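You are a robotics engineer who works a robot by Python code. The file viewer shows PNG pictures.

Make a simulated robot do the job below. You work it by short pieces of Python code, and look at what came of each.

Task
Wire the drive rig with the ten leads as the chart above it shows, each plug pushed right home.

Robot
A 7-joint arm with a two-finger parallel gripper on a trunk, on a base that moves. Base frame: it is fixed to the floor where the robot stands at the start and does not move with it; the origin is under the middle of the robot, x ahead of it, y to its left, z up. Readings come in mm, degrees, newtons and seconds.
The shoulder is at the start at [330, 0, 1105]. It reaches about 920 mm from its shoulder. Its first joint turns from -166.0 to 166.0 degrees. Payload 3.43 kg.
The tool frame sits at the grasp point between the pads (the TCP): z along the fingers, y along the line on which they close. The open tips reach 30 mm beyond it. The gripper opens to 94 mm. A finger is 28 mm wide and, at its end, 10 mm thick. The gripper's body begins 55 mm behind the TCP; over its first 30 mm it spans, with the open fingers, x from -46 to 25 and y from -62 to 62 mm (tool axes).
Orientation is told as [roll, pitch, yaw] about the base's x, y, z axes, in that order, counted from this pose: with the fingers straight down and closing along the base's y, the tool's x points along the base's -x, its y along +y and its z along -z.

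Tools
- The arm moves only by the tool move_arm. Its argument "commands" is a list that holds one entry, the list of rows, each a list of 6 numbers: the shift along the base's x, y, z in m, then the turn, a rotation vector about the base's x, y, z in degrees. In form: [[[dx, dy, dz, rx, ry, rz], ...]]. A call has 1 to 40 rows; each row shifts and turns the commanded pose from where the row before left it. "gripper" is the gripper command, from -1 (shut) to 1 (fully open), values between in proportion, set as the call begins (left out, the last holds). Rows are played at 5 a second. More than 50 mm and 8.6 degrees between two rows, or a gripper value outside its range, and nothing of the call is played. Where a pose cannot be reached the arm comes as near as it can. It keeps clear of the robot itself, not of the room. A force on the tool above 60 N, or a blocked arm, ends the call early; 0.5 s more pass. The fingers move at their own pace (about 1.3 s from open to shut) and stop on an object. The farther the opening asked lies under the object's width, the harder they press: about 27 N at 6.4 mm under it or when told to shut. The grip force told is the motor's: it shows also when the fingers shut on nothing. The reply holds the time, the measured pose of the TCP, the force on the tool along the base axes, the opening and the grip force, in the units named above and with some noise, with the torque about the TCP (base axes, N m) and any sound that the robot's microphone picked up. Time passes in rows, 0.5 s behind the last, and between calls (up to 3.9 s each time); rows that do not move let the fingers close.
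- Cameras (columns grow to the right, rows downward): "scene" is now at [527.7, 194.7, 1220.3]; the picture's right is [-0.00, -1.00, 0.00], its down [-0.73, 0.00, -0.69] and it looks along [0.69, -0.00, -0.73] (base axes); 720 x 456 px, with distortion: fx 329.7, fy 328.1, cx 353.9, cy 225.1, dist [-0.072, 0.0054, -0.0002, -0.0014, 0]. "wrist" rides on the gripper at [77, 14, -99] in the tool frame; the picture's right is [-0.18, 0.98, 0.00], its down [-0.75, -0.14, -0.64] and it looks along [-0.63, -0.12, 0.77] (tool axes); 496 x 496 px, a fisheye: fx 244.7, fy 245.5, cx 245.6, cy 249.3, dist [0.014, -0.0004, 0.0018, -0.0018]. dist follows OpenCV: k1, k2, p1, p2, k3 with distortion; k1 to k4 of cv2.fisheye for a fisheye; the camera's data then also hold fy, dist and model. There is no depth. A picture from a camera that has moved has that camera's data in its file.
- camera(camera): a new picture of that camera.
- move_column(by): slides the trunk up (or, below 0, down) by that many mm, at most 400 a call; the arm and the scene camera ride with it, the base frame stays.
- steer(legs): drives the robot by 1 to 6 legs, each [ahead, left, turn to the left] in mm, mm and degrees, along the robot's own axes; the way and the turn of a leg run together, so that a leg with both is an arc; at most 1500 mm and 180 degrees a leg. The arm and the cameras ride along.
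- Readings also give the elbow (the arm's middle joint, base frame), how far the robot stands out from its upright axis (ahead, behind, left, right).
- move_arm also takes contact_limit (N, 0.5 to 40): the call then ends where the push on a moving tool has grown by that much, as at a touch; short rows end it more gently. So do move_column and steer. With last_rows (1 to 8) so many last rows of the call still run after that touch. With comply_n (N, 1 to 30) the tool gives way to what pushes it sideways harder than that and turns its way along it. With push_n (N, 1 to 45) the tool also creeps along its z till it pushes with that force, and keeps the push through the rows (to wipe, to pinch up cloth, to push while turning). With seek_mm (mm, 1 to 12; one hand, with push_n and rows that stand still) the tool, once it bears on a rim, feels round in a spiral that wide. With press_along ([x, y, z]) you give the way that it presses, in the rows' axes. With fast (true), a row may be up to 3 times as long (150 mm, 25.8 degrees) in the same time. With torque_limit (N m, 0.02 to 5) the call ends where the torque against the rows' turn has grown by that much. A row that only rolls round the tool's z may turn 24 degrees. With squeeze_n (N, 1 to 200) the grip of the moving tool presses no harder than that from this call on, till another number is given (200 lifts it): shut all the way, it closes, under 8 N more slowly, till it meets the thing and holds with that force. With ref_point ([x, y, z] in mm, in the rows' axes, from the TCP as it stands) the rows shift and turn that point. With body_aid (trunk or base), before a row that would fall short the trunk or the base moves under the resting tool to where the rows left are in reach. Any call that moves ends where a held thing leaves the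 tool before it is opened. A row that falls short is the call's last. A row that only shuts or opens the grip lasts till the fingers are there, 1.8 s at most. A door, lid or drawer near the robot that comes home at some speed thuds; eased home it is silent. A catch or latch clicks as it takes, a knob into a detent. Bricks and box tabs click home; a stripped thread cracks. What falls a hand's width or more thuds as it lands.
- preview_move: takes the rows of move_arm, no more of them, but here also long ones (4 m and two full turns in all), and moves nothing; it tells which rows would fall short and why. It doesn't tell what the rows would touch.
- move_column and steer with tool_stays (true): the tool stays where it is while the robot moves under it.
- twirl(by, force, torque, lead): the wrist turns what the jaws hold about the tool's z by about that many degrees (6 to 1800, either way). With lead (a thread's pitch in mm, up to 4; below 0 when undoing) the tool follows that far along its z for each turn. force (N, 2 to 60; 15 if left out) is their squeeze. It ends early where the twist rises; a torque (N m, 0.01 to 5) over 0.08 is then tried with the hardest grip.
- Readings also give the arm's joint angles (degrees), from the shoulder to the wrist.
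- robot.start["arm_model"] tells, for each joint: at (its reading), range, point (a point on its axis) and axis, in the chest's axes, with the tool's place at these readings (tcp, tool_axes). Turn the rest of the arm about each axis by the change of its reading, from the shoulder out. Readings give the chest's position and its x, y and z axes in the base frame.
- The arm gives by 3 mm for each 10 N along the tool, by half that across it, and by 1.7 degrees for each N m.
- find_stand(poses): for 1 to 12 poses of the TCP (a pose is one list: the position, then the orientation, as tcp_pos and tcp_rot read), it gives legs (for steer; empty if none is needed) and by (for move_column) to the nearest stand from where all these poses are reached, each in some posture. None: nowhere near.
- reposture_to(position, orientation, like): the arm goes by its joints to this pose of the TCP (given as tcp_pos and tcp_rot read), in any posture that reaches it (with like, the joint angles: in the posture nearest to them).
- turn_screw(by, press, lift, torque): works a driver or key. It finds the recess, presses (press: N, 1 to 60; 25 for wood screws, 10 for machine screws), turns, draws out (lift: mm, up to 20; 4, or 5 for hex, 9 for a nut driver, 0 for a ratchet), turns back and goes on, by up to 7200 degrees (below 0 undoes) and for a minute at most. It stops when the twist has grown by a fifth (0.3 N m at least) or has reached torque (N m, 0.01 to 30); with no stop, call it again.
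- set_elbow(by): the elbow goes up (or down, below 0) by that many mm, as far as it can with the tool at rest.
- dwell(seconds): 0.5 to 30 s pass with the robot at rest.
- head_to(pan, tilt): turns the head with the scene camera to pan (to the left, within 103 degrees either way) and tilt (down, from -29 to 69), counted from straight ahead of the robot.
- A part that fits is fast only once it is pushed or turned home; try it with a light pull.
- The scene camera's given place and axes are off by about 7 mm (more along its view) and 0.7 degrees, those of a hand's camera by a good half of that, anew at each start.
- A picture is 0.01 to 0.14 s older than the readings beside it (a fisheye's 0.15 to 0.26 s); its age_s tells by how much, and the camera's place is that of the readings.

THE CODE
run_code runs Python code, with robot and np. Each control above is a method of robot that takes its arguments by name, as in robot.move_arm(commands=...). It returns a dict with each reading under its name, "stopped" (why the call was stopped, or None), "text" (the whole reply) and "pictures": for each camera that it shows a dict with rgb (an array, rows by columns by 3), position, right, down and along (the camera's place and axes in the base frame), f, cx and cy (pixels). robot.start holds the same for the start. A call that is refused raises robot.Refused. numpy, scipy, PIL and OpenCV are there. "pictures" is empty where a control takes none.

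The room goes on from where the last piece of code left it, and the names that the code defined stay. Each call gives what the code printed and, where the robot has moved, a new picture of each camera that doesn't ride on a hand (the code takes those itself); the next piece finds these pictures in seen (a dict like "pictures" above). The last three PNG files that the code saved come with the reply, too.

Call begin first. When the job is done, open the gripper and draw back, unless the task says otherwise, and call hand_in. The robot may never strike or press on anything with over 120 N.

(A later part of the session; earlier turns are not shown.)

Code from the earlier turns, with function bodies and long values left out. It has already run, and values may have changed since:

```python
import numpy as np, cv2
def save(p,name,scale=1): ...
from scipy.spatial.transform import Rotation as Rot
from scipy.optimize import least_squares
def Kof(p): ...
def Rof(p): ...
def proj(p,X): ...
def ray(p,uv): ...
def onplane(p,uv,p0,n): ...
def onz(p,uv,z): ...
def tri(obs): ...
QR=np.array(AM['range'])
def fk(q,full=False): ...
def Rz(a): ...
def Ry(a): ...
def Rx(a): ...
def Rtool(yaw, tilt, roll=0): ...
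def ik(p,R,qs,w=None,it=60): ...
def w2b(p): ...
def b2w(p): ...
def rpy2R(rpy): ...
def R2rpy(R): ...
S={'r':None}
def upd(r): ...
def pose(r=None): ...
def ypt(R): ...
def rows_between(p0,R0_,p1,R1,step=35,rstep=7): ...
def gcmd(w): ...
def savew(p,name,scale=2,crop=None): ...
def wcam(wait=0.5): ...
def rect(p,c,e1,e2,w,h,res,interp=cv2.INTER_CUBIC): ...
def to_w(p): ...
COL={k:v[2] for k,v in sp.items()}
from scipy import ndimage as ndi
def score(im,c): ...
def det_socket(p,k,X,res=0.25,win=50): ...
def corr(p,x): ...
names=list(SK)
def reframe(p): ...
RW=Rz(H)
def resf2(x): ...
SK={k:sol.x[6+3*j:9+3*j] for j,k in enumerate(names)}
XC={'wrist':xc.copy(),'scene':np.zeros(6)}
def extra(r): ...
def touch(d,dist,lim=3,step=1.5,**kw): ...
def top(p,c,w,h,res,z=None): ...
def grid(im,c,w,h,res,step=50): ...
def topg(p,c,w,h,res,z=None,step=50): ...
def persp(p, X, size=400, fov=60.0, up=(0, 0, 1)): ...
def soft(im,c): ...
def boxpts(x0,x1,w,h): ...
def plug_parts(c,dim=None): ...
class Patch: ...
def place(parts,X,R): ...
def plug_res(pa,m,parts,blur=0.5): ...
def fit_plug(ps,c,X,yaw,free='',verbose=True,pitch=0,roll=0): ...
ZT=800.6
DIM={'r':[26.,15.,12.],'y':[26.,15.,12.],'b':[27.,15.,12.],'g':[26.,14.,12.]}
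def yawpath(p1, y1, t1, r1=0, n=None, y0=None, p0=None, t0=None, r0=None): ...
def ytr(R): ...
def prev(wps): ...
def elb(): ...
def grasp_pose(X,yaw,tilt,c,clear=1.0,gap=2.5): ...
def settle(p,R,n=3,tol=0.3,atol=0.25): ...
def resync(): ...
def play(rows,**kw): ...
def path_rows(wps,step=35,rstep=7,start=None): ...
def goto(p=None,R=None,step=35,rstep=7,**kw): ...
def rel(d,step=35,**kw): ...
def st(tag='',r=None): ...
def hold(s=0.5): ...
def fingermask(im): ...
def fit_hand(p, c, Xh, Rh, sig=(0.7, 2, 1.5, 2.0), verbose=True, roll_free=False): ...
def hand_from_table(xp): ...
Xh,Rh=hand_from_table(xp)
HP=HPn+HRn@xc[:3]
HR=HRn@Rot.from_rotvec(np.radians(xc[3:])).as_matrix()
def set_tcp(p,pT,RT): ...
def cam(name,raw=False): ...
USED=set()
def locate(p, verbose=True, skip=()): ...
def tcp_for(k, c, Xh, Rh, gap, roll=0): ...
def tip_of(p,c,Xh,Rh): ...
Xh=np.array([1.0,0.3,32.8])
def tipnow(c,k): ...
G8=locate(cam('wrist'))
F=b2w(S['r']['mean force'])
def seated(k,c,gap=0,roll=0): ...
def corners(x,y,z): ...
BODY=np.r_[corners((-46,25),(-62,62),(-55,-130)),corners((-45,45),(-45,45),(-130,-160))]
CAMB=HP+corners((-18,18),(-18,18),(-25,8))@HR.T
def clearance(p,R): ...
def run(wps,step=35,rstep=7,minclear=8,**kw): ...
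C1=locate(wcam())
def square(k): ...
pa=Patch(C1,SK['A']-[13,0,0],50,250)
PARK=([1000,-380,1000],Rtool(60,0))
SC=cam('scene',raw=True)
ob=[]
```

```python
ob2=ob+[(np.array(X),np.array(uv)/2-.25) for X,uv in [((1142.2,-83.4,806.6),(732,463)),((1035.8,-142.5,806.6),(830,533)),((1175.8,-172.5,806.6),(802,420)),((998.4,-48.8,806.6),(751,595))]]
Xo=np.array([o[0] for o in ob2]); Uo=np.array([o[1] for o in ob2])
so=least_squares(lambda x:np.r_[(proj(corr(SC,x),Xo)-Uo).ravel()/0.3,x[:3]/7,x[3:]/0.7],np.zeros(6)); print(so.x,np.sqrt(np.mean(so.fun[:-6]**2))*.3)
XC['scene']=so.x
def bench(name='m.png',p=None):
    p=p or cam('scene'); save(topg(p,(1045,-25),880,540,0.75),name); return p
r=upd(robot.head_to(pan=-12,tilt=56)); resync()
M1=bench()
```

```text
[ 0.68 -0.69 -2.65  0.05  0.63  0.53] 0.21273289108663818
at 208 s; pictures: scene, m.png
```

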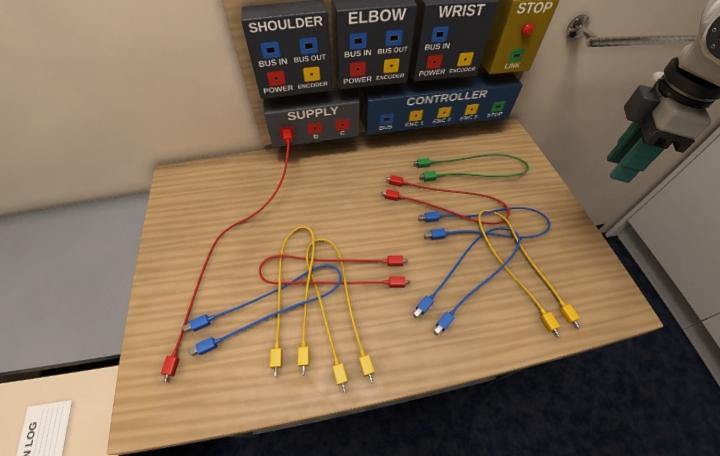

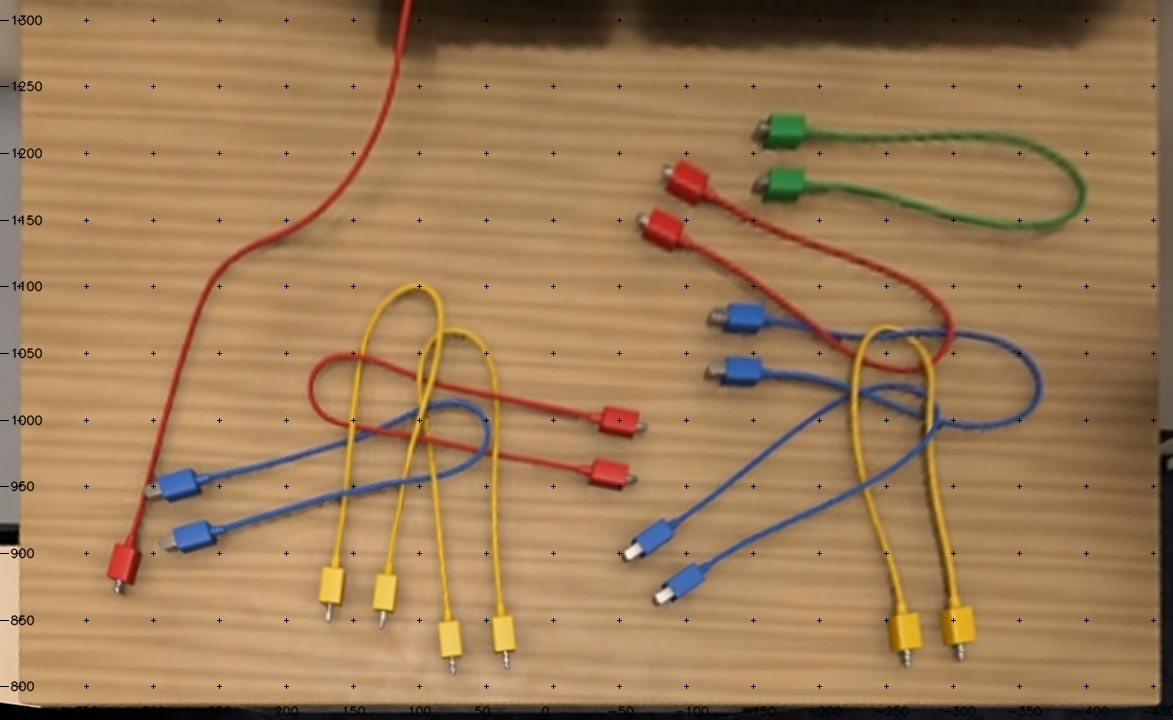

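```python
def hand_nom(c,tilt):
    pg,Rg=grasp_pose([0,0],0,tilt,c); return (np.array([0,0,ZT+6])-pg)@Rg,Rg.T
Xg,Rg_=hand_nom('g',45); print(Xg)
for sh in [(568,-107,1200),(568,-107,1080),(640,-200,1200)]:
    print(sh)
    for k,roll in [('STOP',90),('LINK',90),('STOP',-90),('LINK',-90),('BUS',90),('SHin',90),('WRin',90)]:
        p,R=tcp_for(k,'g',Xg,Rg_,-9,roll)
        for s in ([60,70,-90,70,120,-50,-20],[60,70,-90,70,20,40,100]) if roll>0 else ([60,70,-90,90,20,-80,130],):
            q,err,P=ik(p-sh,R,s,it=50); print('  ',k,roll,np.round(R[:,2],1),np.round(q),round(err,1),'elbow',np.round(P[3]+sh),'j5',np.round(P[4]+sh),'wrist',np.round(P[5]+sh))
```

```text
[ 3.89  0.   33.04]
(568, -107, 1200)
   STOP 90 [ 0.7  0.7 -0. ] [ 38.  56.   0.  30.  90. -83.  -4.] 23.2 elbow [ 828. -308. 1023.] j5 [ 909. -370.  978.] wrist [1082. -503.  897.]
   STOP 90 [ 0.7  0.7 -0. ] [  39.   65. -147.   11.   72.   83.  144.] 107.0 elbow [ 834. -293. 1017.] j5 [ 911. -367.  984.] wrist [1087. -501.  912.]
   LINK 90 [ 0.7  0.7 -0. ] [ 46.  56. -20.  51. 103. -75.  14.] 0.0 elbow [ 806. -331. 1020.] j5 [ 897. -395. 1011.] wrist [1097. -514. 1002.]
   LINK 90 [ 0.7  0.7 -0. ] [  56.   74. -111.   39.   20.   63.  151.] 0.0 elbow [ 796. -378. 1085.] j5 [ 879. -440. 1043.] wrist [1096. -514. 1002.]
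   STOP -90 [ 0.7 -0.7 -0. ] [ 45.  45. -83.  61. -51. -65.  17.] 0.0 elbow [ 782. -266.  939.] j5 [ 880. -261.  886.] wrist [1097. -176.  887.]
   LINK -90 [ 0.7 -0.7 -0. ] [ 48.  52. -83.  78. -39. -73.   2.] 0.0 elbow [ 791. -302.  974.] j5 [ 897. -279.  946.] wrist [1097. -172. 1002.]
   BUS 90 [ 0.7  0.7 -0. ] [ 42.  34. -42.  78.  99. -47.  19.] 0.0 elbow [ 754. -242.  906.] j5 [ 864. -256.  897.] wrist [1097. -271.  887.]
   BUS 90 [ 0.7  0.7 -0. ] [  53.   62. -110.   72.   34.   30.  119.] 0.0 elbow [ 787. -343. 1013.] j5 [ 881. -330.  954.] wrist [1096. -271.  887.]
   SHin 90 [ 0.7  0.7 -0. ] [  37.   91. -107.   99.  136.   24.   45.] 0.0 elbow [ 887. -300. 1194.] j5 [ 966. -228. 1162.] wrist [1096.  -70. 1051.]
   SHin 90 [ 0.7  0.7 -0. ] [ 33.  44. -66.  99.  44. -24.  90.] 0.0 elbow [ 812. -227.  945.] j5 [ 906. -169.  962.] wrist [1096.  -70. 1051.]
   WRin 90 [ 0.7  0.7 -0. ] [ 53.  47. -48.  89.  99. -48.  41.] 0.0 elbow [ 764. -322.  967.] j5 [ 872. -336.  992.] wrist [1096. -350. 1051.]
   WRin 90 [ 0.7  0.7 -0. ] [  61.   84. -113.   86.   46.   30.  126.] 0.0 elbow [ 774. -413. 1148.] j5 [ 876. -404. 1103.] wrist [1096. -350. 1051.]
(568, -107, 1080)
   STOP 90 [ 0.7  0.7 -0. ] [ 46.  56. -20.  50. 103. -76.  15.] 0.0 elbow [ 807. -333.  904.] j5 [ 897. -398.  895.] wrist [1097. -518.  887.]
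   STOP 90 [ 0.7  0.7 -0. ] [  56.   74. -111.   38.   20.   64.  152.] 0.0 elbow [ 797. -379.  967.] j5 [ 880. -441.  926.] wrist [1096. -518.  887.]
   LINK 90 [ 0.7  0.7 -0. ] [ 49.  60. -24.  64. 104. -72.  31.] 0.0 elbow [ 802. -353.  926.] j5 [ 895. -412.  948.] wrist [1097. -514. 1002.]
   LINK 90 [ 0.7  0.7 -0. ] [  61.   90. -117.   57.   31.   56.  153.] 0.0 elbow [ 775. -417. 1060.] j5 [ 870. -466. 1029.] wrist [1096. -514. 1002.]
   STOP -90 [ 0.7 -0.7 -0. ] [ 49.  52. -83.  78. -39. -73.   2.] 0.0 elbow [ 791. -305.  857.] j5 [ 897. -282.  830.] wrist [1097. -176.  887.]
   LINK -90 [ 0.7 -0.7 -0. ] [ 49.  64. -83.  88. -26. -81.  -6.] 0.0 elbow [ 816. -335.  921.] j5 [ 922. -299.  915.] wrist [1097. -172. 1002.]
   BUS 90 [ 0.7  0.7 -0. ] [ 53.  45. -59.  93.  95. -36.  43.] 0.0 elbow [ 759. -306.  829.] j5 [ 869. -299.  846.] wrist [1096. -271.  887.]
   BUS 90 [ 0.7  0.7 -0. ] [  58.   75. -109.   91.   52.   19.  111.] 0.0 elbow [ 787. -390.  974.] j5 [ 885. -359.  932.] wrist [1096. -271.  887.]
   SHin 90 [ 0.7  0.7 -0. ] [  36.  109. -107.  103.  146.   25.   53.] 0.0 elbow [ 874. -289. 1191.] j5 [ 956. -217. 1165.] wrist [1096.  -70. 1051.]
   SHin 90 [ 0.7  0.7 -0. ] [ 28.  52. -55. 104.  43. -37.  98.] 0.0 elbow [ 851. -222.  867.] j5 [ 937. -164.  911.] wrist [1096.  -70. 1051.]
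   WRin 90 [ 0.7  0.7 -0. ] [ 55.  59. -50.  94.  97. -45.  57.] 0.0 elbow [ 782. -361.  910.] j5 [ 885. -362.  955.] wrist [1096. -350. 1051.]
   WRin 90 [ 0.7  0.7 -0. ] [  63.   97. -110.   92.   52.   27.  132.] 0.0 elbow [ 767. -420. 1115.] j5 [ 874. -409. 1084.] wrist [1096. -350. 1051.]
(640, -200, 1200)
   STOP 90 [ 0.7  0.7 -0. ] [ 59.  34. -39.  77. 105. -65.  15.] 0.0 elbow [ 780. -384.  908.] j5 [ 880. -434.  898.] wrist [1097. -518.  887.]
   STOP 90 [ 0.7  0.7 -0. ] [  69.   64. -116.   68.   19.   46.  133.] 0.0 elbow [ 787. -495. 1025.] j5 [ 875. -516.  960.] wrist [1096. -518.  887.]
   LINK 90 [ 0.7  0.7 -0. ] [ 65.  39. -47.  92. 103. -59.  33.] 0.0 elbow [ 773. -420.  930.] j5 [ 877. -457.  951.] wrist [1097. -514. 1002.]
   LINK 90 [ 0.7  0.7 -0. ] [  73.   80. -118.   87.   34.   37.  130.] 0.0 elbow [ 777. -538. 1121.] j5 [ 874. -543. 1066.] wrist [1096. -514. 1002.]
   STOP -90 [ 0.7 -0.7 -0. ] [ 48.  31. -81.  79. -61. -74.   5.] 0.0 elbow [ 799. -320.  885.] j5 [ 897. -288.  843.] wrist [1097. -176.  887.]
   LINK -90 [ 0.7 -0.7 -0. ] [ 47.  38. -80.  94. -51. -82. -10.] 0.0 elbow [ 828. -346.  914.] j5 [ 929. -298.  902.] wrist [1097. -172. 1002.]
   BUS 90 [ 0.7  0.7 -0. ] [ 63.  32. -80. 101.  88. -25.  36.] 0.0 elbow [ 764. -361.  888.] j5 [ 872. -334.  883.] wrist [1097. -271.  887.]
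   BUS 90 [ 0.7  0.7 -0. ] [  62.   50. -107.   97.   43.    8.   95.] 0.0 elbow [ 801. -430.  955.] j5 [ 892. -380.  915.] wrist [1096. -271.  887.]
   SHin 90 [ 0.7  0.7 -0. ] [  28.   94. -109.  109.  153.   40.   31.] 0.0 elbow [ 983. -345. 1217.] j5 [1037. -254. 1181.] wrist [1097.  -70. 1051.]
   SHin 90 [ 0.7  0.7 -0. ] [ 17.  30. -53. 108.  22. -34.  95.] 0.0 elbow [ 844. -232.  890.] j5 [ 928. -164.  921.] wrist [1096.  -70. 1051.]
   WRin 90 [ 0.7  0.7 -0. ] [ 69.  76. -99. 114. 101.   3.  63.] 0.0 elbow [ 803. -522. 1106.] j5 [ 901. -471. 1091.] wrist [1096. -350. 1051.]
   WRin 90 [ 0.7  0.7 -0. ] [  70.   70. -100.  113.   62.    1.   95.] 0.0 elbow [ 794. -512. 1066.] j5 [ 892. -462. 1049.] wrist [1096. -350. 1051.]
at 208 s; pictures: none, as the robot has not moved
```

```python
def ik_fix(p,R,qs,j,val,it=40):
    q=np.array(qs,float); q[j]=val; fr=[i for i in range(7) if i!=j]
    for k in range(it):
        pc,Rc,P,A=fk(q,True)
        e=np.r_[(p-pc)/200,Rot.from_matrix(R@Rc.T).as_rotvec()]
        if np.linalg.norm(e)<1e-4: break
        J=np.r_[np.cross(A,pc-P).T/200,A.T][:,fr]
        dq=np.linalg.solve(J.T@J+1e-4*np.eye(6),J.T@e); dq*=min(1,0.4/(np.abs(dq).max()+1e-9)); q[fr]+=np.degrees(dq)
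    return q,np.linalg.norm(e)*200,P,A
def sweep(p,R,sh,seeds,vals=(-20,-40,-60,-80,-100,-120)):
    sh=np.array(sh)
    for s in seeds:
        q=np.array(s,float)
        for v in vals:
            q2,err,P,A=ik_fix(p-sh,R,q,2,v)
            if err>1: continue
            q=q2; fe=P[4]+A[4]*((P[5]-P[4])@A[4])
            ok=np.all(q>QR[:,0]+3)&np.all(q<QR[:,1]-3)
            print('    ',np.round(q).astype(int),'ok' if ok else '--','elbow',np.round(P[3]+sh).astype(int),'fore end',np.round(fe+sh).astype(int))
for sh in [(680,-230,1280)]:
    for k in ('STOP','BUS','SHin'):
        print(sh,k); p,R=tcp_for(k,'g',Xg,Rg_,-9,90)
        sweep(p,R,sh,[[50,30,-20,70,100,-60,10],[50,30,-20,70,-80,60,170]])
```

```text
(680, -230, 1280) STOP
     [ 48  22 -20  76  95 -74   7] ok elbow [ 803 -349  949] fore end [1091 -512  952]
     [ 61  25 -40  76 104 -67   6] ok elbow [ 789 -378  956] fore end [1092 -513  952]
     [ 71  32 -60  75 116 -59   2] ok elbow [ 779 -419  974] fore end [1095 -516  952]
     [ 75  44 -80  72 139 -50  -9] ok elbow [ 783 -472 1016] fore end [1103 -525  951]
     [  71   58 -100   64  175  -48  -29] -- elbow [ 818 -512 1079] fore end [1119 -541  944]
     [  63   69 -120   56  208  -55  -46] -- elbow [ 865 -516 1128] fore end [1129 -551  932]
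     [ 45  24 -20  50 -77  75 163] ok elbow [ 820 -352  957] fore end [1083 -504  826]
     [ 55  26 -40  51 -66  70 161] ok elbow [ 809 -372  960] fore end [1082 -503  826]
     [ 64  30 -60  52 -53  64 158] ok elbow [ 799 -396  968] fore end [1079 -501  827]
     [ 70  36 -80  55 -36  57 153] ok elbow [ 791 -427  983] fore end [1076 -497  830]
     [  73   44 -100   59  -13   51  143] ok elbow [ 789 -463 1011] fore end [1069 -491  836]
     [  72   57 -120   67   18   47  125] ok elbow [ 804 -504 1060] fore end [1059 -481  850]
(680, -230, 1280) BUS
     [ 22   6 -20  97  81 -48  17] ok elbow [ 754 -246  915] fore end [1083 -258  949]
     [ 40   7 -40  97  82 -45  17] ok elbow [ 753 -260  916] fore end [1083 -257  949]
     [ 56  10 -60  97  85 -41  18] ok elbow [ 754 -281  918] fore end [1082 -257  949]
     [ 68  18 -80  97  92 -32  18] ok elbow [ 759 -328  929] fore end [1082 -257  949]
     [  58   55 -120   97   77   22   63] ok elbow [ 862 -462 1052] fore end [1056 -230  916]
     [ 21   8 -20  72 -78  47 166] ok elbow [ 768 -250  919] fore end [1086 -260  825]
     [ 37  10 -40  72 -73  44 165] ok elbow [ 767 -265  920] fore end [1085 -259  825]
     [ 51  13 -60  73 -66  40 163] ok elbow [ 768 -286  922] fore end [1083 -258  825]
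     [ 61  18 -80  74 -53  33 158] ok elbow [ 771 -320  930] fore end [1079 -253  828]
     [  66   28 -100   79  -23   22  140] ok elbow [ 783 -370  950] fore end [1067 -241  838]
     [  58   55 -120   97   77   22   63] ok elbow [ 862 -462 1052] fore end [1056 -230  916]
(680, -230, 1280) SHin
     [-12  15 -20 108  26 -33  73] ok elbow [ 802 -192  930] fore end [1053  -26 1070]
     [  4  16 -40 107  22 -30  82] ok elbow [ 813 -216  932] fore end [1051  -25 1061]
     [ 19  21 -60 105  13 -25  96] ok elbow [ 830 -248  940] fore end [1051  -24 1045]
     [ 31  30 -80 101  -8 -18 127] ok elbow [ 863 -295  962] fore end [1060  -34 1012]
     [  34   53 -100   92  -56  -20  200] -- elbow [ 942 -363 1051] fore end [1112  -85  990]
     [  27   77 -120   92  -59  -39  230] -- elbow [1012 -365 1176] fore end [1131 -105 1009]
     [  -1   17  -20   92 -119   29  219] -- elbow [ 822 -215  936] fore end [1125  -99 1001]
     [  15   21  -40   92 -120   24  227] -- elbow [ 838 -246  943] fore end [1130 -103 1007]
     [  28   28  -60   93 -126   18  243] -- elbow [ 866 -291  963] fore end [1137 -111 1022]
     [  35   47  -80  100 -169   18  306] -- elbow [ 926 -359 1032] fore end [1134 -107 1089]
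     [  32   70 -100  108 -207   34  365] -- elbow [ 993 -381 1146] fore end [1093  -66 1116]
     [  21   91 -120  109 -215   53  397] -- elbow [1039 -330 1265] fore end [1069  -43 1103]
at 208 s; pictures: none, as the robot has not moved
```

```python
r=upd(robot.move_column(by=50)); r=upd(robot.steer(legs=[[90,-65,0]])); print(r['stopped'],b2w(r['chest position']),r['stands out']); resync(); st()
chk=[]
for p,a in [((1150,-280,1000),(10,30,0)),((1170,-150,1000),(0,30,0)),((1170,-50,1030),(0,30,0))]:
    goto(p,Rtool(*a)); w=wcam(); q=locate(w); st()
```

```text
None [ 662.33 -171.44 1256.3 ] [807.0, 450.0, 346.0, 434.0]
 p [1090.4 -445.3 1051.3] ytr [59.8  0.3  0.2] F [ 0.9 -0.4  0.1] w 27.4 0.2 q [ 82  84 -85 112  87 -96 -29]
locate ['ELenc', 'ENC1', 'ENC3', 'STOP'] d [ 0.68  0.12 -0.26  0.01 -0.   -0.01] rms px 0.03
 p [1150.1 -280.8 1000.4] ytr [10.2 30.   0.1] F [ 0.1  0.2 -0.1] w 27.4 0.1 q [ 78  62 -92 130  48 -83  38]
locate ['SHout', 'SHpow', 'SHenc', 'LINK', 'B', 'C', 'BUS', 'ENC1', 'ENC2', 'ENC3'] d [ 0.22 -0.46  0.49 -0.1  -0.04 -0.05] rms px 0.04
 p [1173.  -148.8  999.8] ytr [ 0.2 29.8  0.3] F [-0.1 -0.1 -0. ] w 27.4 0.1 q [ 56  60 -91 128  37 -95  64]
locate ['SHin', 'SHpow', 'SHenc', 'WRpow', 'WRenc', 'B', 'C', 'BUS', 'ENC1'] d [ 0.84 -0.42 -0.35  0.05 -0.05 -0.02] rms px 0.04
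 p [1167.8  -49.8 1027.6] ytr [-0.1 29.8  0. ] F [ 0.2 -0.2 -0.2] w 27.4 0.1 q [  40   62  -87  126   38 -103   75]
at 218 s; pictures: scene
```

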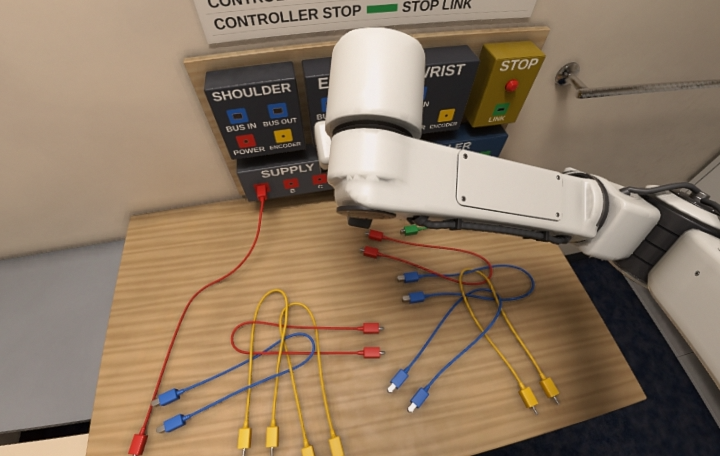

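```python
_soft=soft
def soft(im,c):
    if c!='g': return _soft(im,c)
    f=im.astype(float)+4; r,g,b=f[...,0],f[...,1],f[...,2]
    s=np.where(g>1.55*b,(g-r)/(g+r),-1); return np.clip((s+0.02)/0.37,0,1)
def arm(tag=''):
    r=S['r']; C=b2w(r['chest position']); A_=RW.T@np.array(r['chest axes']).T
    p,R,P,A=fk(np.array(r['joint angles']),True); fe=P[4]+A[4]*((P[5]-P[4])@A[4])
    print(tag,'elbow',np.round(C+A_@P[3]),'fore end',np.round(C+A_@fe),'wrist',np.round(C+A_@P[5]),'chest',np.round(C))
def fvec(y): return Rz(y)[:,0]
def look_plug(c,X,yaw,tyaw=None,ahead=35,z=890,travel=960):
    tyaw=yaw if tyaw is None else tyaw
    p=np.array([X[0],X[1],z])+fvec(tyaw)*ahead
    pc=S['cmd'][0]; zt=max(travel,min(pc[2],1000))
    if np.linalg.norm(p[:2]-pc[:2])>60 or abs(tyaw-ytr(S['cmd'][1])[0])>30:
        run(yawpath([p[0],p[1],zt],tyaw,10),gripper=gcmd(29))
    goto(p,Rtool(tyaw,10),gripper=gcmd(29))
    U=wcam(); x,im=fit_plug([U],c,X[:2],yaw); S['U']=U; S['x']=x
    save(np.hstack([cv2.resize(im,(400,400)),topg(U,x[:2],160,160,0.4,step=40)]),'look.png'); return x
def pregrasp(c,x,tilt,tyaw=None,up=25,gap=2.5):
    tyaw=x[3] if tyaw is None else tyaw
    pg,Rg=grasp_pose(x,tyaw,tilt,c,gap=gap); goto(pg+[0,0,up+10],Rg); goto(pg+[0,0,up],Rg); S['pg']=(pg,Rg); st('pre'); arm(); print('clear',np.round(clearance(pg,Rg)))
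    U2=wcam(); x2,im=fit_plug([U2],c,x[:2],x[3]); savew(U2,'pre.png',1); return x2
def grip(c,x,shift=0):
    global Xh,Rh
    pg,Rg=S['pg']; pg=pg+Rg[:,1]*shift
    goto(pg+[0,0,6],Rg,step=6,contact_limit=5)
    if S['r']['stopped']: st('early touch'); return False
    touch([0,0,-1],10,lim=2.5,step=1); hold(); st('touch'); zt=pose()[0][2]-pg[2]
    if zt>2.5: print('touched high',zt); return False
    rel([0,0,1.0]); play([[0]*6]*2,gripper=-1); hold(); st('shut')
    G=cam('wrist'); pT,RT=G['tcp']; Xh=(np.array(x[:3])-pT)@RT; Xh[1]=0.2; Rh=RT.T@Rz(ytr(RT)[0]); print('from table',Xh)
    a,b,i1=fit_hand(G,c,Xh,Rh,sig=(0.7,1,1,0.5))
    rel([0,0,25],step=8); G=wcam(); a2,b2,i2=fit_hand(G,c,Xh,Rh,sig=(0.7,1,1,0.5))
    S['fits']=(a,a2); S['G']=G; save(np.hstack([i1,i2]),'hand.png'); return True
goto([1120,-130,980],Rtool(30,15))
x=look_plug('g',(1216,-172),88,tyaw=80,ahead=-0,z=900) if clearance(np.array([1216,-172,900]),Rtool(80,10))[0]>8 else None
if x is None:
    run(yawpath([1170,-130,960],88,10),gripper=gcmd(27)); goto([1175,-135,895],Rtool(88,10)); U=wcam()
    x,im=fit_plug([U],'g',(1216,-172),88); xn,im2=fit_plug([U],'g',(1176,-172),88); save(np.hstack([im,im2]),'look.png')
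for ty in (80,72,66): print(ty,clearance(*grasp_pose(x,ty,45,'g')))
```

```text
g [1216.8 -174.4  806.6   88.4    0.     0.    26.    14.    12. ] rms 0.161
g [1176.9 -173.6  806.6   89.3    0.     0.    26.    14.    12. ] rms 0.173
80 (np.float64(1.8506251284456994), np.float64(26.18664277993571))
72 (np.float64(7.595000267007208), np.float64(26.18664277993571))
66 (np.float64(12.556835583437987), np.float64(26.18664277993571))
at 223 s; pictures: scene, look.png
```

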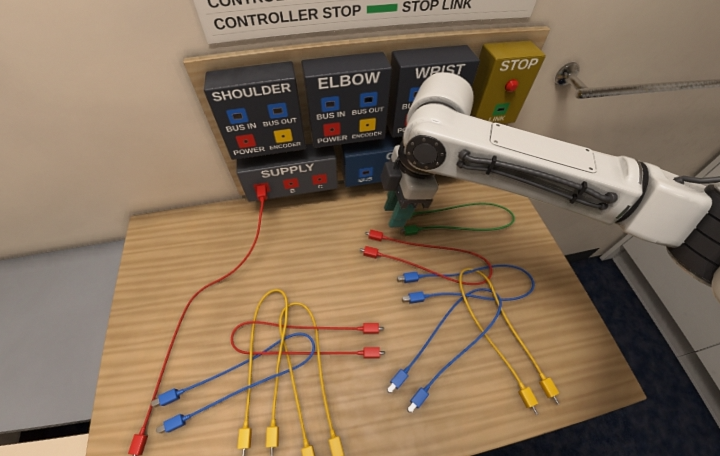

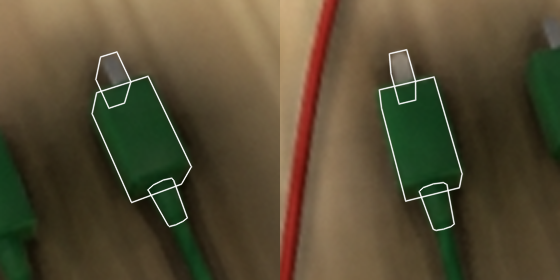

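```python
goto([1195,-185,900],Rtool(70,35),gripper=gcmd(29))
x2=pregrasp('g',x,45,tyaw=70)
```

```text
pre p [1210.  -193.   855.5] ytr [70.1 44.8 -0.3] F [-0.8 -0.3 -0.4] w 28.9 0.1 q [ 65  52 -86  95  83 -63 -48]
 elbow [ 827. -414. 1026.] fore end [1131. -282. 1036.] wrist [1160. -329. 1003.] chest [ 662. -170. 1255.]
clear [ 9. 26.]
g [1216.5 -174.5  806.6   86.5    0.     0.    26.    14.    12. ] rms 0.187
at 226 s; pictures: scene, pre.png
```

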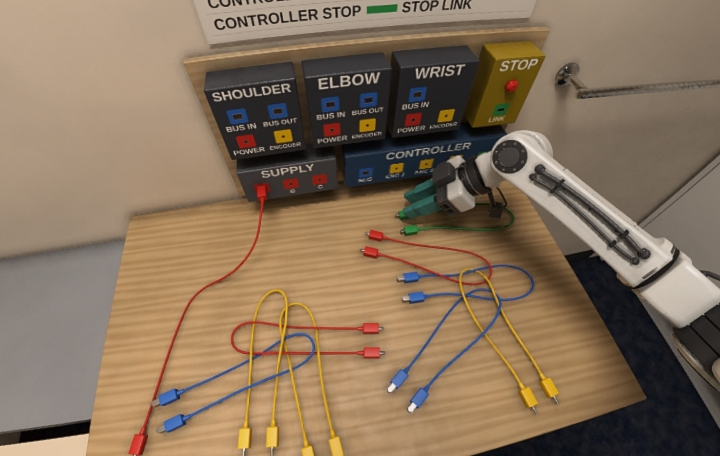

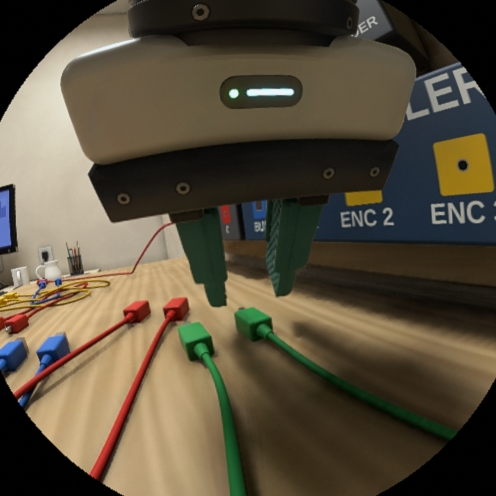

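```python
ok=grip('g',x); print(ok); savew(S['G'],'w.png',1.5)
```

```text
touch p [1210.4 -193.8  830.4] ytr [70.2 45.4 -0.1] F [0.5 0.2 2. ] w 28.9 0.1 q [ 64  50 -86  91  84 -62 -52]
shut p [1210.5 -194.1  830.4] ytr [70.1 45.3 -0.1] F [-0.7 -0.6  1.7] w 15.1 27.1 q [ 64  50 -86  91  84 -62 -52]
from table [ 2.17  0.2  32.05]
hand fit d(along,side,up,pitch) [-0.2  0.4  0.7 -0.1] rms 0.118 Xh [ 1.9  0.6 31.4]
hand fit d(along,side,up,pitch) [ 0.2  0.   1.3 -0.1] rms 0.034 Xh [ 1.1  0.2 31.3]
True
at 234 s; pictures: scene, hand.png, w.png
```

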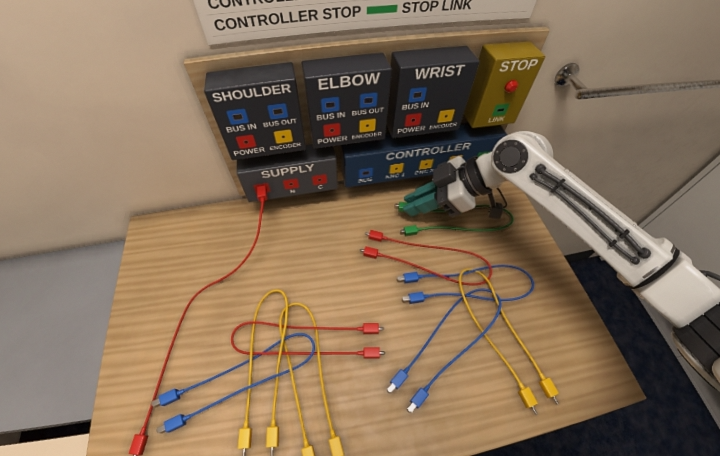

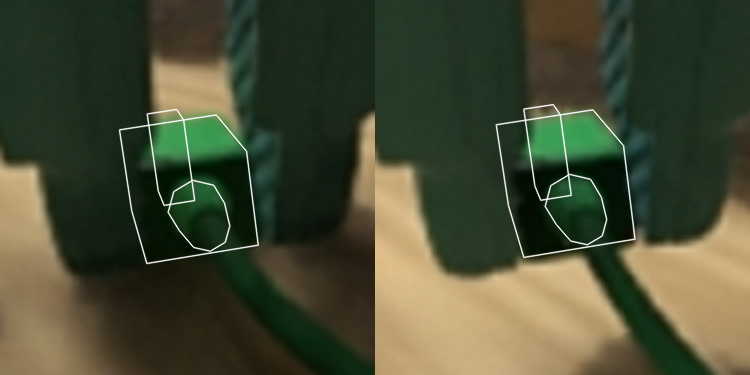

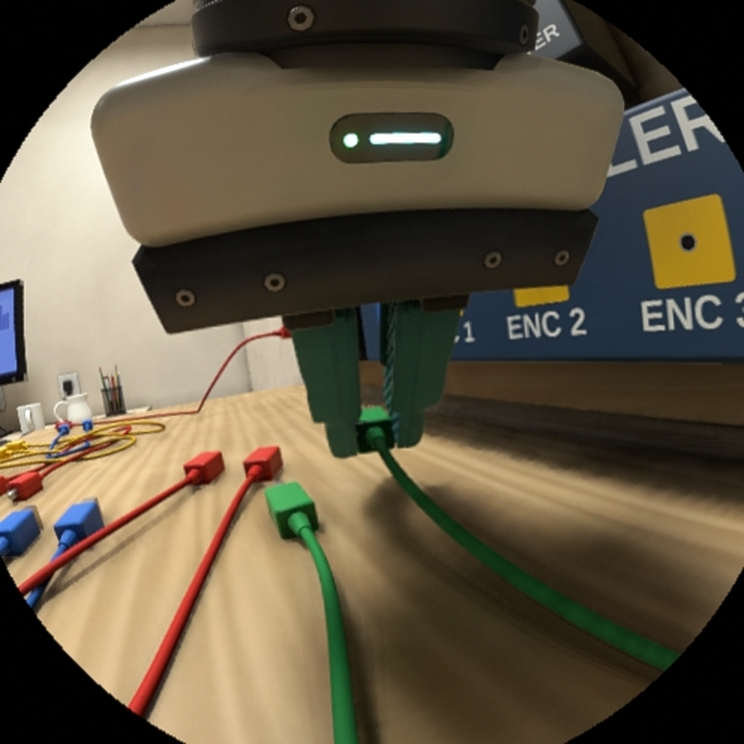

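```python
DIM['g']=[26.,15.,12.]
Xh=np.mean(S['fits'],0); print(Xh)
wps=[([1185,-215,900],Rtool(65,45))]
wps+=yawpath([1185,-340,960],0,45,90,p0=[1185,-215,900],y0=65,t0=45,r0=0,n=8)
pS,RS=tcp_for('STOP','g',Xh,Rh,25,90); print(pS)
prev(wps+[(pS,RS)])
run(wps,rstep=5); st(); arm()
```

```text
[ 1.5   0.4  31.38]
[1206.74 -370.18  887.03]
every row is in reach
 p [1185.3 -342.   960. ] ytr [-89.7 -45.   89.7] F [-0.4  0.7  0.4] w 15.1 27.1 q [ 88  36 -70  95 114 -57  19]
 elbow [ 709. -395.  960.] fore end [1026. -473. 1020.] wrist [1041. -488.  959.] chest [ 661. -171. 1254.]
at 239 s; pictures: scene
```

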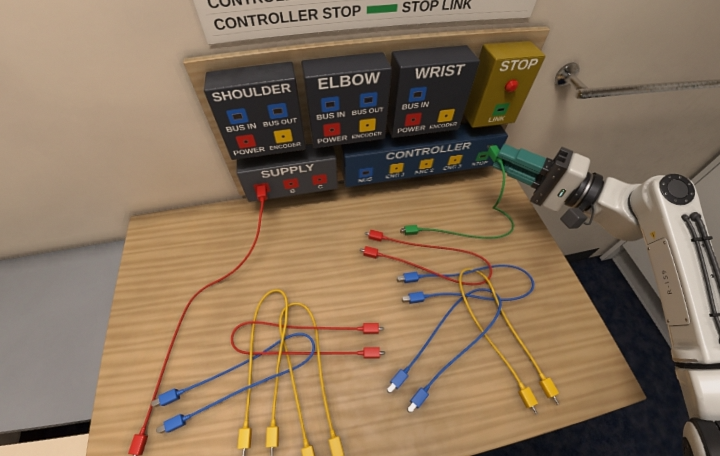

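```python
def err(k,c,verbose=False):
    G=locate(wcam(),verbose,skip=(k,)); S['G']=G; e=tip_of(G,c,Xh,Rh)-SK[k]
    Rp=G['tcp'][1]@Rh; d=Rp[:,0]
    print('  tip err',np.round(e,1),'axis yaw,pitch',np.round(np.degrees([d[1],d[2]]),1),'F',np.round(b2w(S['r']['mean force']),1)); return e
def lineup(k,c,roll=0):
    p,R=tcp_for(k,c,Xh,Rh,22,roll); goto(p,R,step=20,rstep=5); st('at 22'); arm()
    e=err(k,c,True)
    for gap in (11,6,4):
        rel(np.array([-gap,0,0])-e,step=4); e=err(k,c)
    for i in range(2):
        if np.hypot(e[1],e[2])<0.45: break
        rel([0.3,-e[1],-e[2]]); e=err(k,c)
    return e
def probe(k,c,e,lim=6):
    r=touch([1,0,0],-e[0]+4,lim=lim,step=0.7); return err(k,c)
e=lineup('STOP','g',90)
e=probe('STOP','g',e)
savew(S['G'],'w.png',1.5); save(persp(cam('scene'),SK['STOP']-[20,0,0],400,140),'a.png')
```

```text
at 22 p [1207.9 -371.2  887.8] ytr [-89.9 -45.   89.7] F [ 0.2 -0.1  1.2] w 15.1 26.5 q [ 77  37 -62  73 120 -63   3]
 elbow [ 752. -393.  970.] fore end [1060. -514.  954.] wrist [1062. -517.  889.] chest [ 661. -171. 1254.]
locate ['WRin', 'WRpow', 'WRenc', 'LINK', 'ENC1', 'ENC2', 'ENC3'] d [ 0.09 -0.03 -1.48  0.02  0.06 -0.03] rms px 0.08
  tip err [-23.5  -1.3  -0.4] axis yaw,pitch [ 0.2 -0.3] F [ 0.5 -0.3 -0.6]
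  tip err [-9.9  0.2 -0.5] axis yaw,pitch [ 0.2 -0.3] F [ 0.1 -0.3 -0.6]
  tip err [-5.9  0.  -0.3] axis yaw,pitch [ 0.2 -0.3] F [ 0.3  0.2 -0.2]
  tip err [-5.  -0.2 -0.8] axis yaw,pitch [ 0.3 -0.4] F [-0.6 -0.1 -0.3]
  tip err [-4.9 -0.4  0.4] axis yaw,pitch [ 0.5 -0.4] F [-3.5 -0.2 -1.1]
  tip err [-4.9 -0.4  0.6] axis yaw,pitch [ 0.5 -0.4] F [-3.3  0.2 -0.9]
  >> stopped in row 4: touch
  tip err [-5.1 -0.4  0.6] axis yaw,pitch [ 0.2 -0.3] F [-1.9 -0.1  0.8]
at 248 s; pictures: scene, w.png, a.png
```

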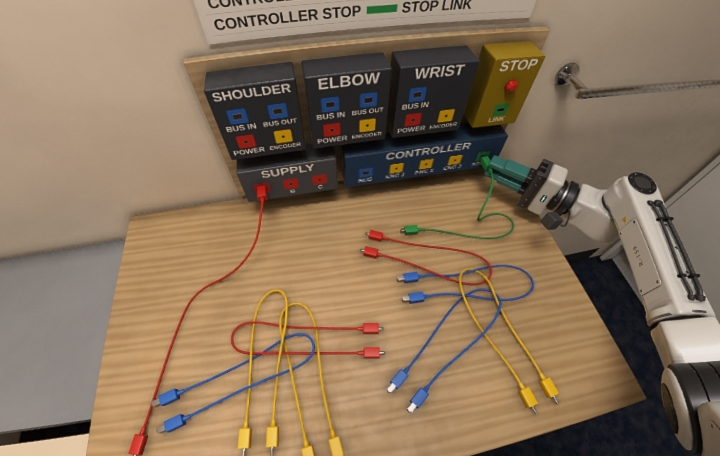

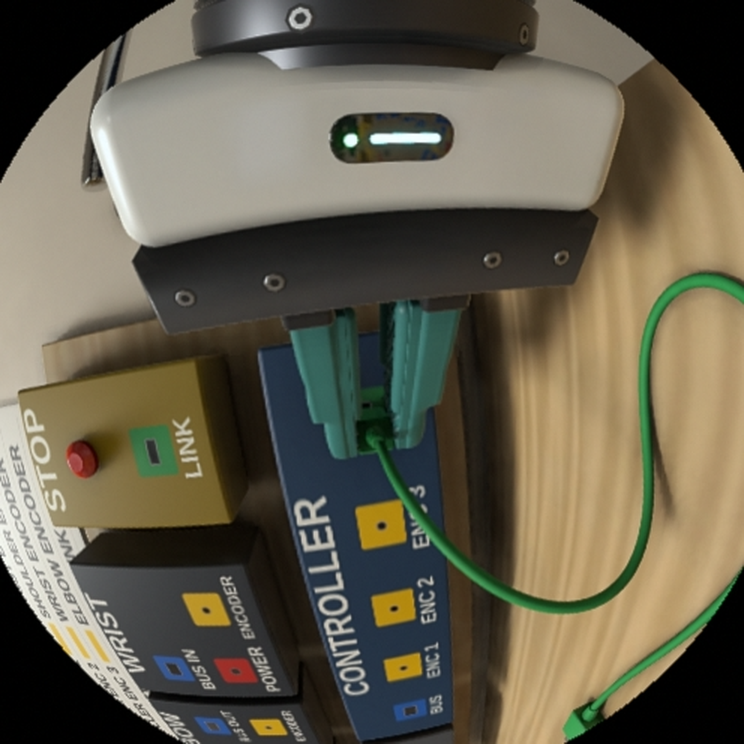

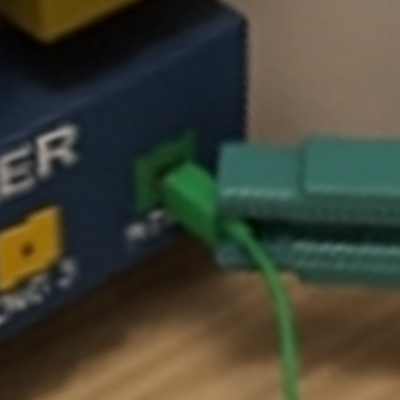

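```python
AX=[float(v) for v in w2b([1,0,0])]
def seek(k,c,push=15,mm=3,ref=True):
    kw={}
    if ref:
        pT,RT=pose(); kw['ref_point']=[float(v) for v in w2b(RT@(Xh+Rh@[DIM[c][0]/2,0,0]))]
    try: r=play([[0]*6]*5,push_n=push,seek_mm=mm,press_along=AX,**kw)
    except robot.Refused as ex:
        print('refused',ex); r=play([[0]*6]*5,push_n=push,seek_mm=mm,press_along=AX)
    return err(k,c)
e=seek('STOP','g'); st()
save(np.hstack([persp(S['G'],SK['STOP']-[20,0,0],400,70,up=(0,-1,0)),persp(cam('scene'),SK['STOP']-[20,0,0],400,140)]),'a.png')
```

```text
>> the tool went since the first touch: [9.3, -0.7, -0.4] | heard: snap | stopped in row 5: it sank and bears again, or is held from two sides; the commanded pose is now the measured one
  tip err [ 3.7 -2.4  0.8] axis yaw,pitch [0.7 0.1] F [-2.1  0.3  1.2]
 p [1235.1 -371.3  888.8] ytr [ 168.9 -146.3   89.6] F [-2.1  0.3  1.2] w 15.1 26.9 q [ 69  40 -56  65 122 -64   0]
at 255 s; pictures: scene, a.png
```

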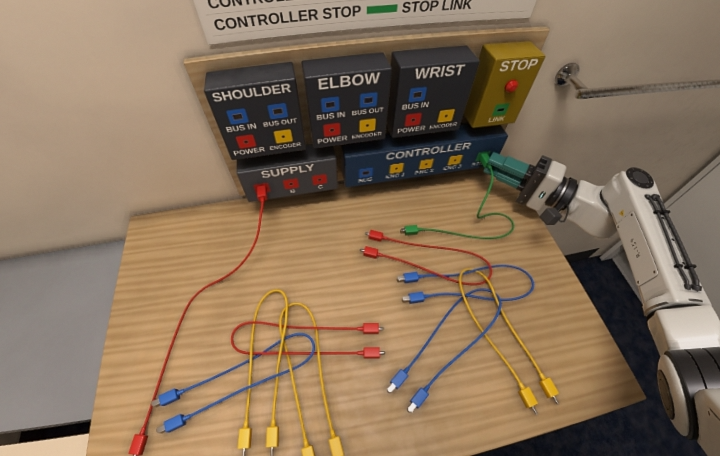

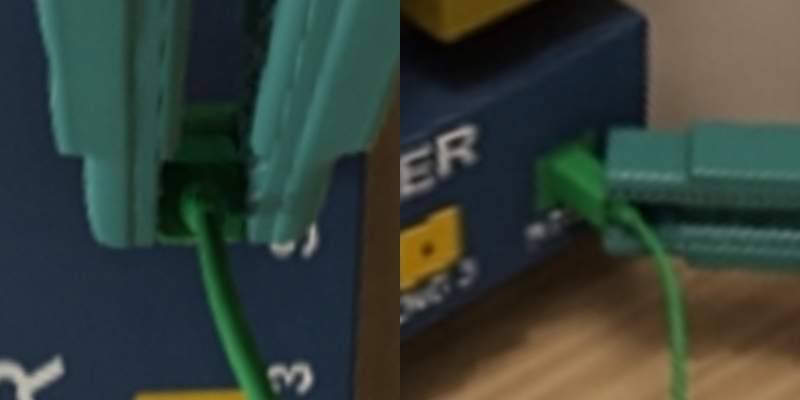

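```python
def check_side(k,c,roll,G):
    pa=Patch(G,SK[k]-[13,0,0],60,200); return np.hstack([pa.draw([],2),pa.draw(seated(k,c,0,roll)[:2]+[square(k)])])
play([[0]*6]*2,gripper=gcmd(27)); USED.add('STOP')
rel([-14,-42,0],step=10); st()
goto(S['cmd'][0]+[-10,-10,70],Rtool(0,45,90)); 
G=locate(wcam()); i1=check_side('STOP','g',90,G)
run(yawpath([1150,-300,1010],70,20,0,y0=0,t0=45,r0=90,n=8),rstep=6); st()
G=locate(wcam()); i2=check_side('STOP','g',90,G)
save(np.vstack([i1,i2]),'a.png')
run(yawpath([1170,-140,960],88,10)); goto([1172,-135,900],Rtool(88,10)); U=wcam()
x,im=fit_plug([U],'g',(1176,-172),88); save(np.hstack([cv2.resize(im,(400,400)),topg(U,(1170,-200),200,160,0.4,step=40)]),'look.png')
```

```text
p [1221.1 -413.2  890.4] ytr [ 161.8 -153.4   89.6] F [ 0.6  0.8 -0.6] w 26.5 0.0 q [ 69  42 -52  59 123 -70  -2]
locate ['WRpow', 'WRenc', 'LINK', 'ENC2', 'ENC3'] d [-0.2  -0.58 -1.25  0.03  0.04 -0.02] rms px 0.04
 p [1149.2 -299.4 1009.6] ytr [69.9 20.2 -0.3] F [-0.2  1.2 -0.4] w 26.5 0.1 q [ 72  68 -79 113  83 -91 -30]
locate ['LINK', 'ENC2', 'ENC3'] d [ 0.86  0.51 -0.31  0.15 -0.05 -0.01] rms px 0.04
g [1177.5 -173.9  806.6   84.2    0.     0.    26.    15.    12. ] rms 0.149
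at 268 s; pictures: scene, a.png, look.png
```

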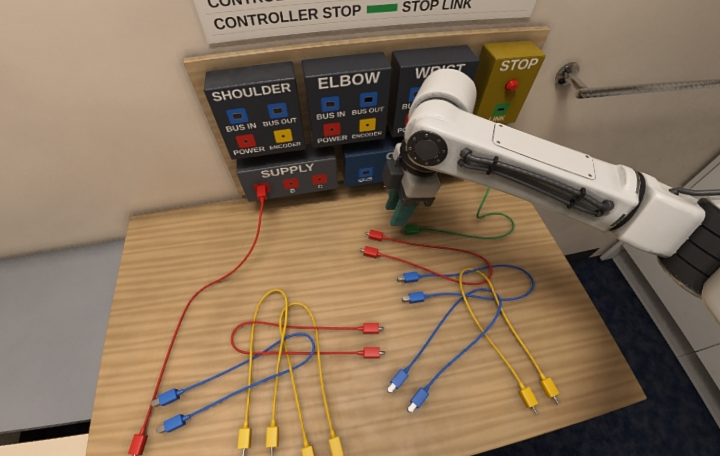

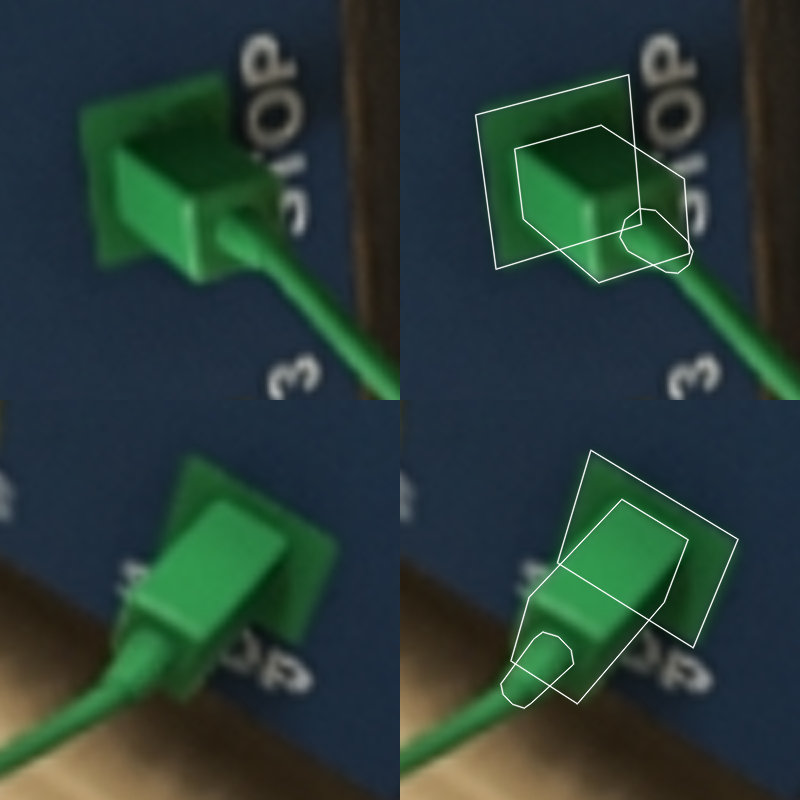

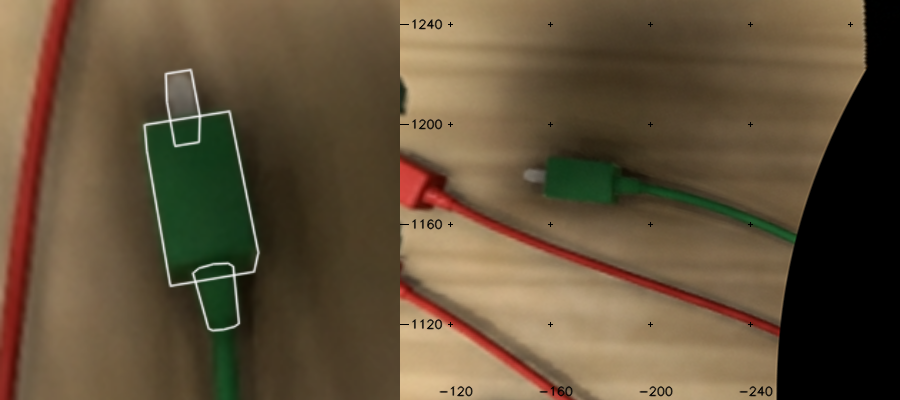

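```python
goto([1172,-175,890],Rtool(84,35),gripper=gcmd(24))
x2=pregrasp('g',x,45)
pg,Rg=S['pg']; sh=float((x2[:3]-x[:3])@Rg[:,1]); print('side shift',sh)
ok=grip('g',x,shift=0.5*sh); print(ok)
```

```text
pre p [1174.1 -193.8  858.7] ytr [84.  45.2  0.2] F [ 0.5 -0.2  0.6] w 23.7 0.0 q [ 65  50 -83  94  89 -75 -61]
 elbow [ 823. -411. 1020.] fore end [1133. -296. 1044.] wrist [1160. -339. 1003.] chest [ 661. -171. 1254.]
clear [39. 26.]
g [1177.  -175.6  806.6   82.     0.     0.    26.    15.    12. ] rms 0.198
side shift 0.3441945123450513
  >> stopped in row 10: touch
touch p [1174.2 -194.5  831.5] ytr [84.2 45.1  0.2] F [-0.1  1.3  1.6] w 23.8 0.0 q [ 64  49 -84  91  89 -73 -64]
shut p [1176.3 -193.3  832.9] ytr [84.5 45.1  0.1] F [-0. -0. -0.] w 14.6 26.9 q [ 64  49 -84  90  89 -73 -65]
from table [ 4.29  0.2  32.6 ]
hand fit d(along,side,up,pitch) [-0.2 -0.5 -0.1  0. ] rms 0.151 Xh [ 4.5 -0.3 32.5]
hand fit d(along,side,up,pitch) [ 0.8 -0.4  0.2 -0.6] rms 0.124 Xh [ 3.6 -0.2 33. ]
True
at 279 s; pictures: scene, pre.png, hand.png
```

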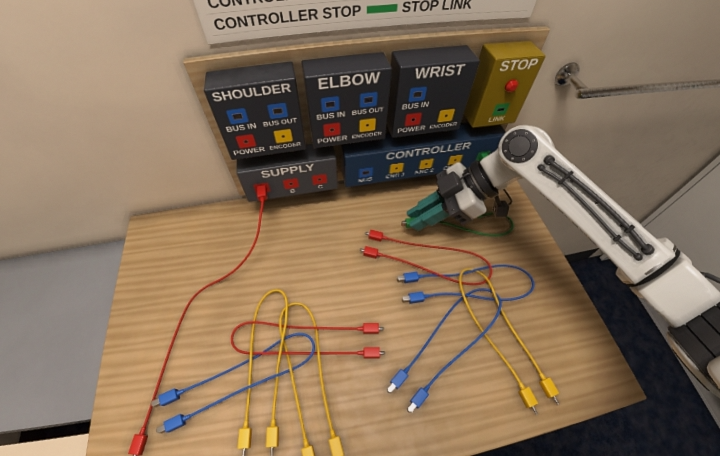

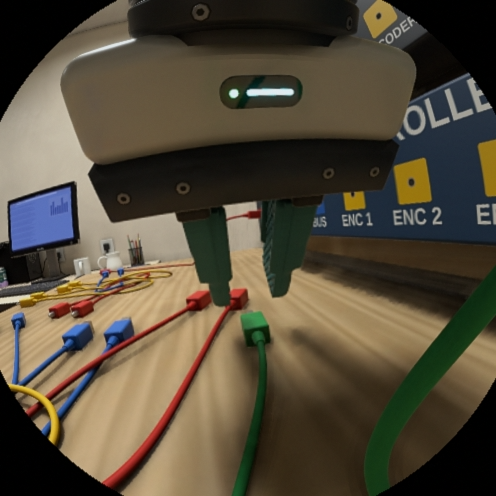

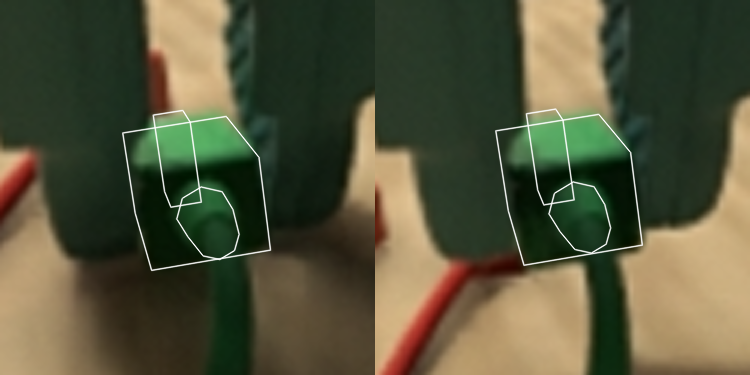

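```python
Xh=np.mean(S['fits'],0); Xh[1]=0.2; print(Xh)
wps=[([1160,-190,930],Rtool(80,45))]
wps+=yawpath([1180,-365,1002],0,45,90,p0=[1160,-190,930],y0=80,t0=45,r0=0,n=8)
run(wps,rstep=5); st(); arm()
def lineup(k,c,roll=0):
    p,R=tcp_for(k,c,Xh,Rh,22,roll); goto(p,R,step=20,rstep=5); st('at 22'); arm()
    e=err(k,c,True)
    for gap in (12,7):
        rel(np.array([-gap,0,0])-e,step=4); e=err(k,c)
    for i in range(2):
        if np.hypot(e[1],e[2])<0.5: break
        rel([0.4,-e[1],-e[2]]); e=err(k,c)
    return e
e=lineup('LINK','g',90)
e=probe('LINK','g',e,lim=5)
save(np.hstack([persp(S['G'],SK['LINK']-[20,0,0],400,70,up=(0,-1,0)),persp(cam('scene'),SK['LINK']-[20,0,0],400,140)]),'a.png')
```

```text
[ 4.04  0.2  32.75]
 p [1180.6 -368.   999.3] ytr [ 82.  126.9  89.5] F [ 0.   0.  -0.4] w 14.7 26.7 q [ 88  38 -67  97 115 -59  23]
 elbow [ 708. -411.  974.] fore end [1017. -495. 1058.] wrist [1035. -513.  999.] chest [ 661. -170. 1255.]
at 22 p [1211.4 -368.1 1000.6] ytr [-44.9  -0.   89.9] F [-1.  -0.8 -0.1] w 14.7 27.1 q [ 82  42 -64  91 117 -57  22]
 elbow [ 737. -420.  988.] fore end [1051. -497. 1061.] wrist [1067. -514. 1001.] chest [ 662. -171. 1255.]
locate ['WRin', 'WRpow', 'WRenc', 'ENC1', 'ENC2'] d [ 0.11 -0.78 -1.49 -0.    0.04 -0.05] rms px 0.03
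  tip err [-21.2   0.1  -2.8] axis yaw,pitch [ 0.1 -0.1] F [0.  0.4 0. ]
  tip err [-12.2  -0.9   0.8] axis yaw,pitch [ 0.2 -0.1] F [-0.  -0.1 -0.2]
  tip err [-6.8 -0.6 -0.8] axis yaw,pitch [ 0.1 -0.1] F [-0.3  0.2 -0.1]
  tip err [-6.2  0.3  0.3] axis yaw,pitch [ 0.2 -0.1] F [-0.   0.  -0.2]
  >> stopped in row 13: touch
  tip err [-0.2  0.5  0.6] axis yaw,pitch [ 0.  -0.3] F [-0.2 -0.5 -2.8]
at 296 s; pictures: scene, a.png
```

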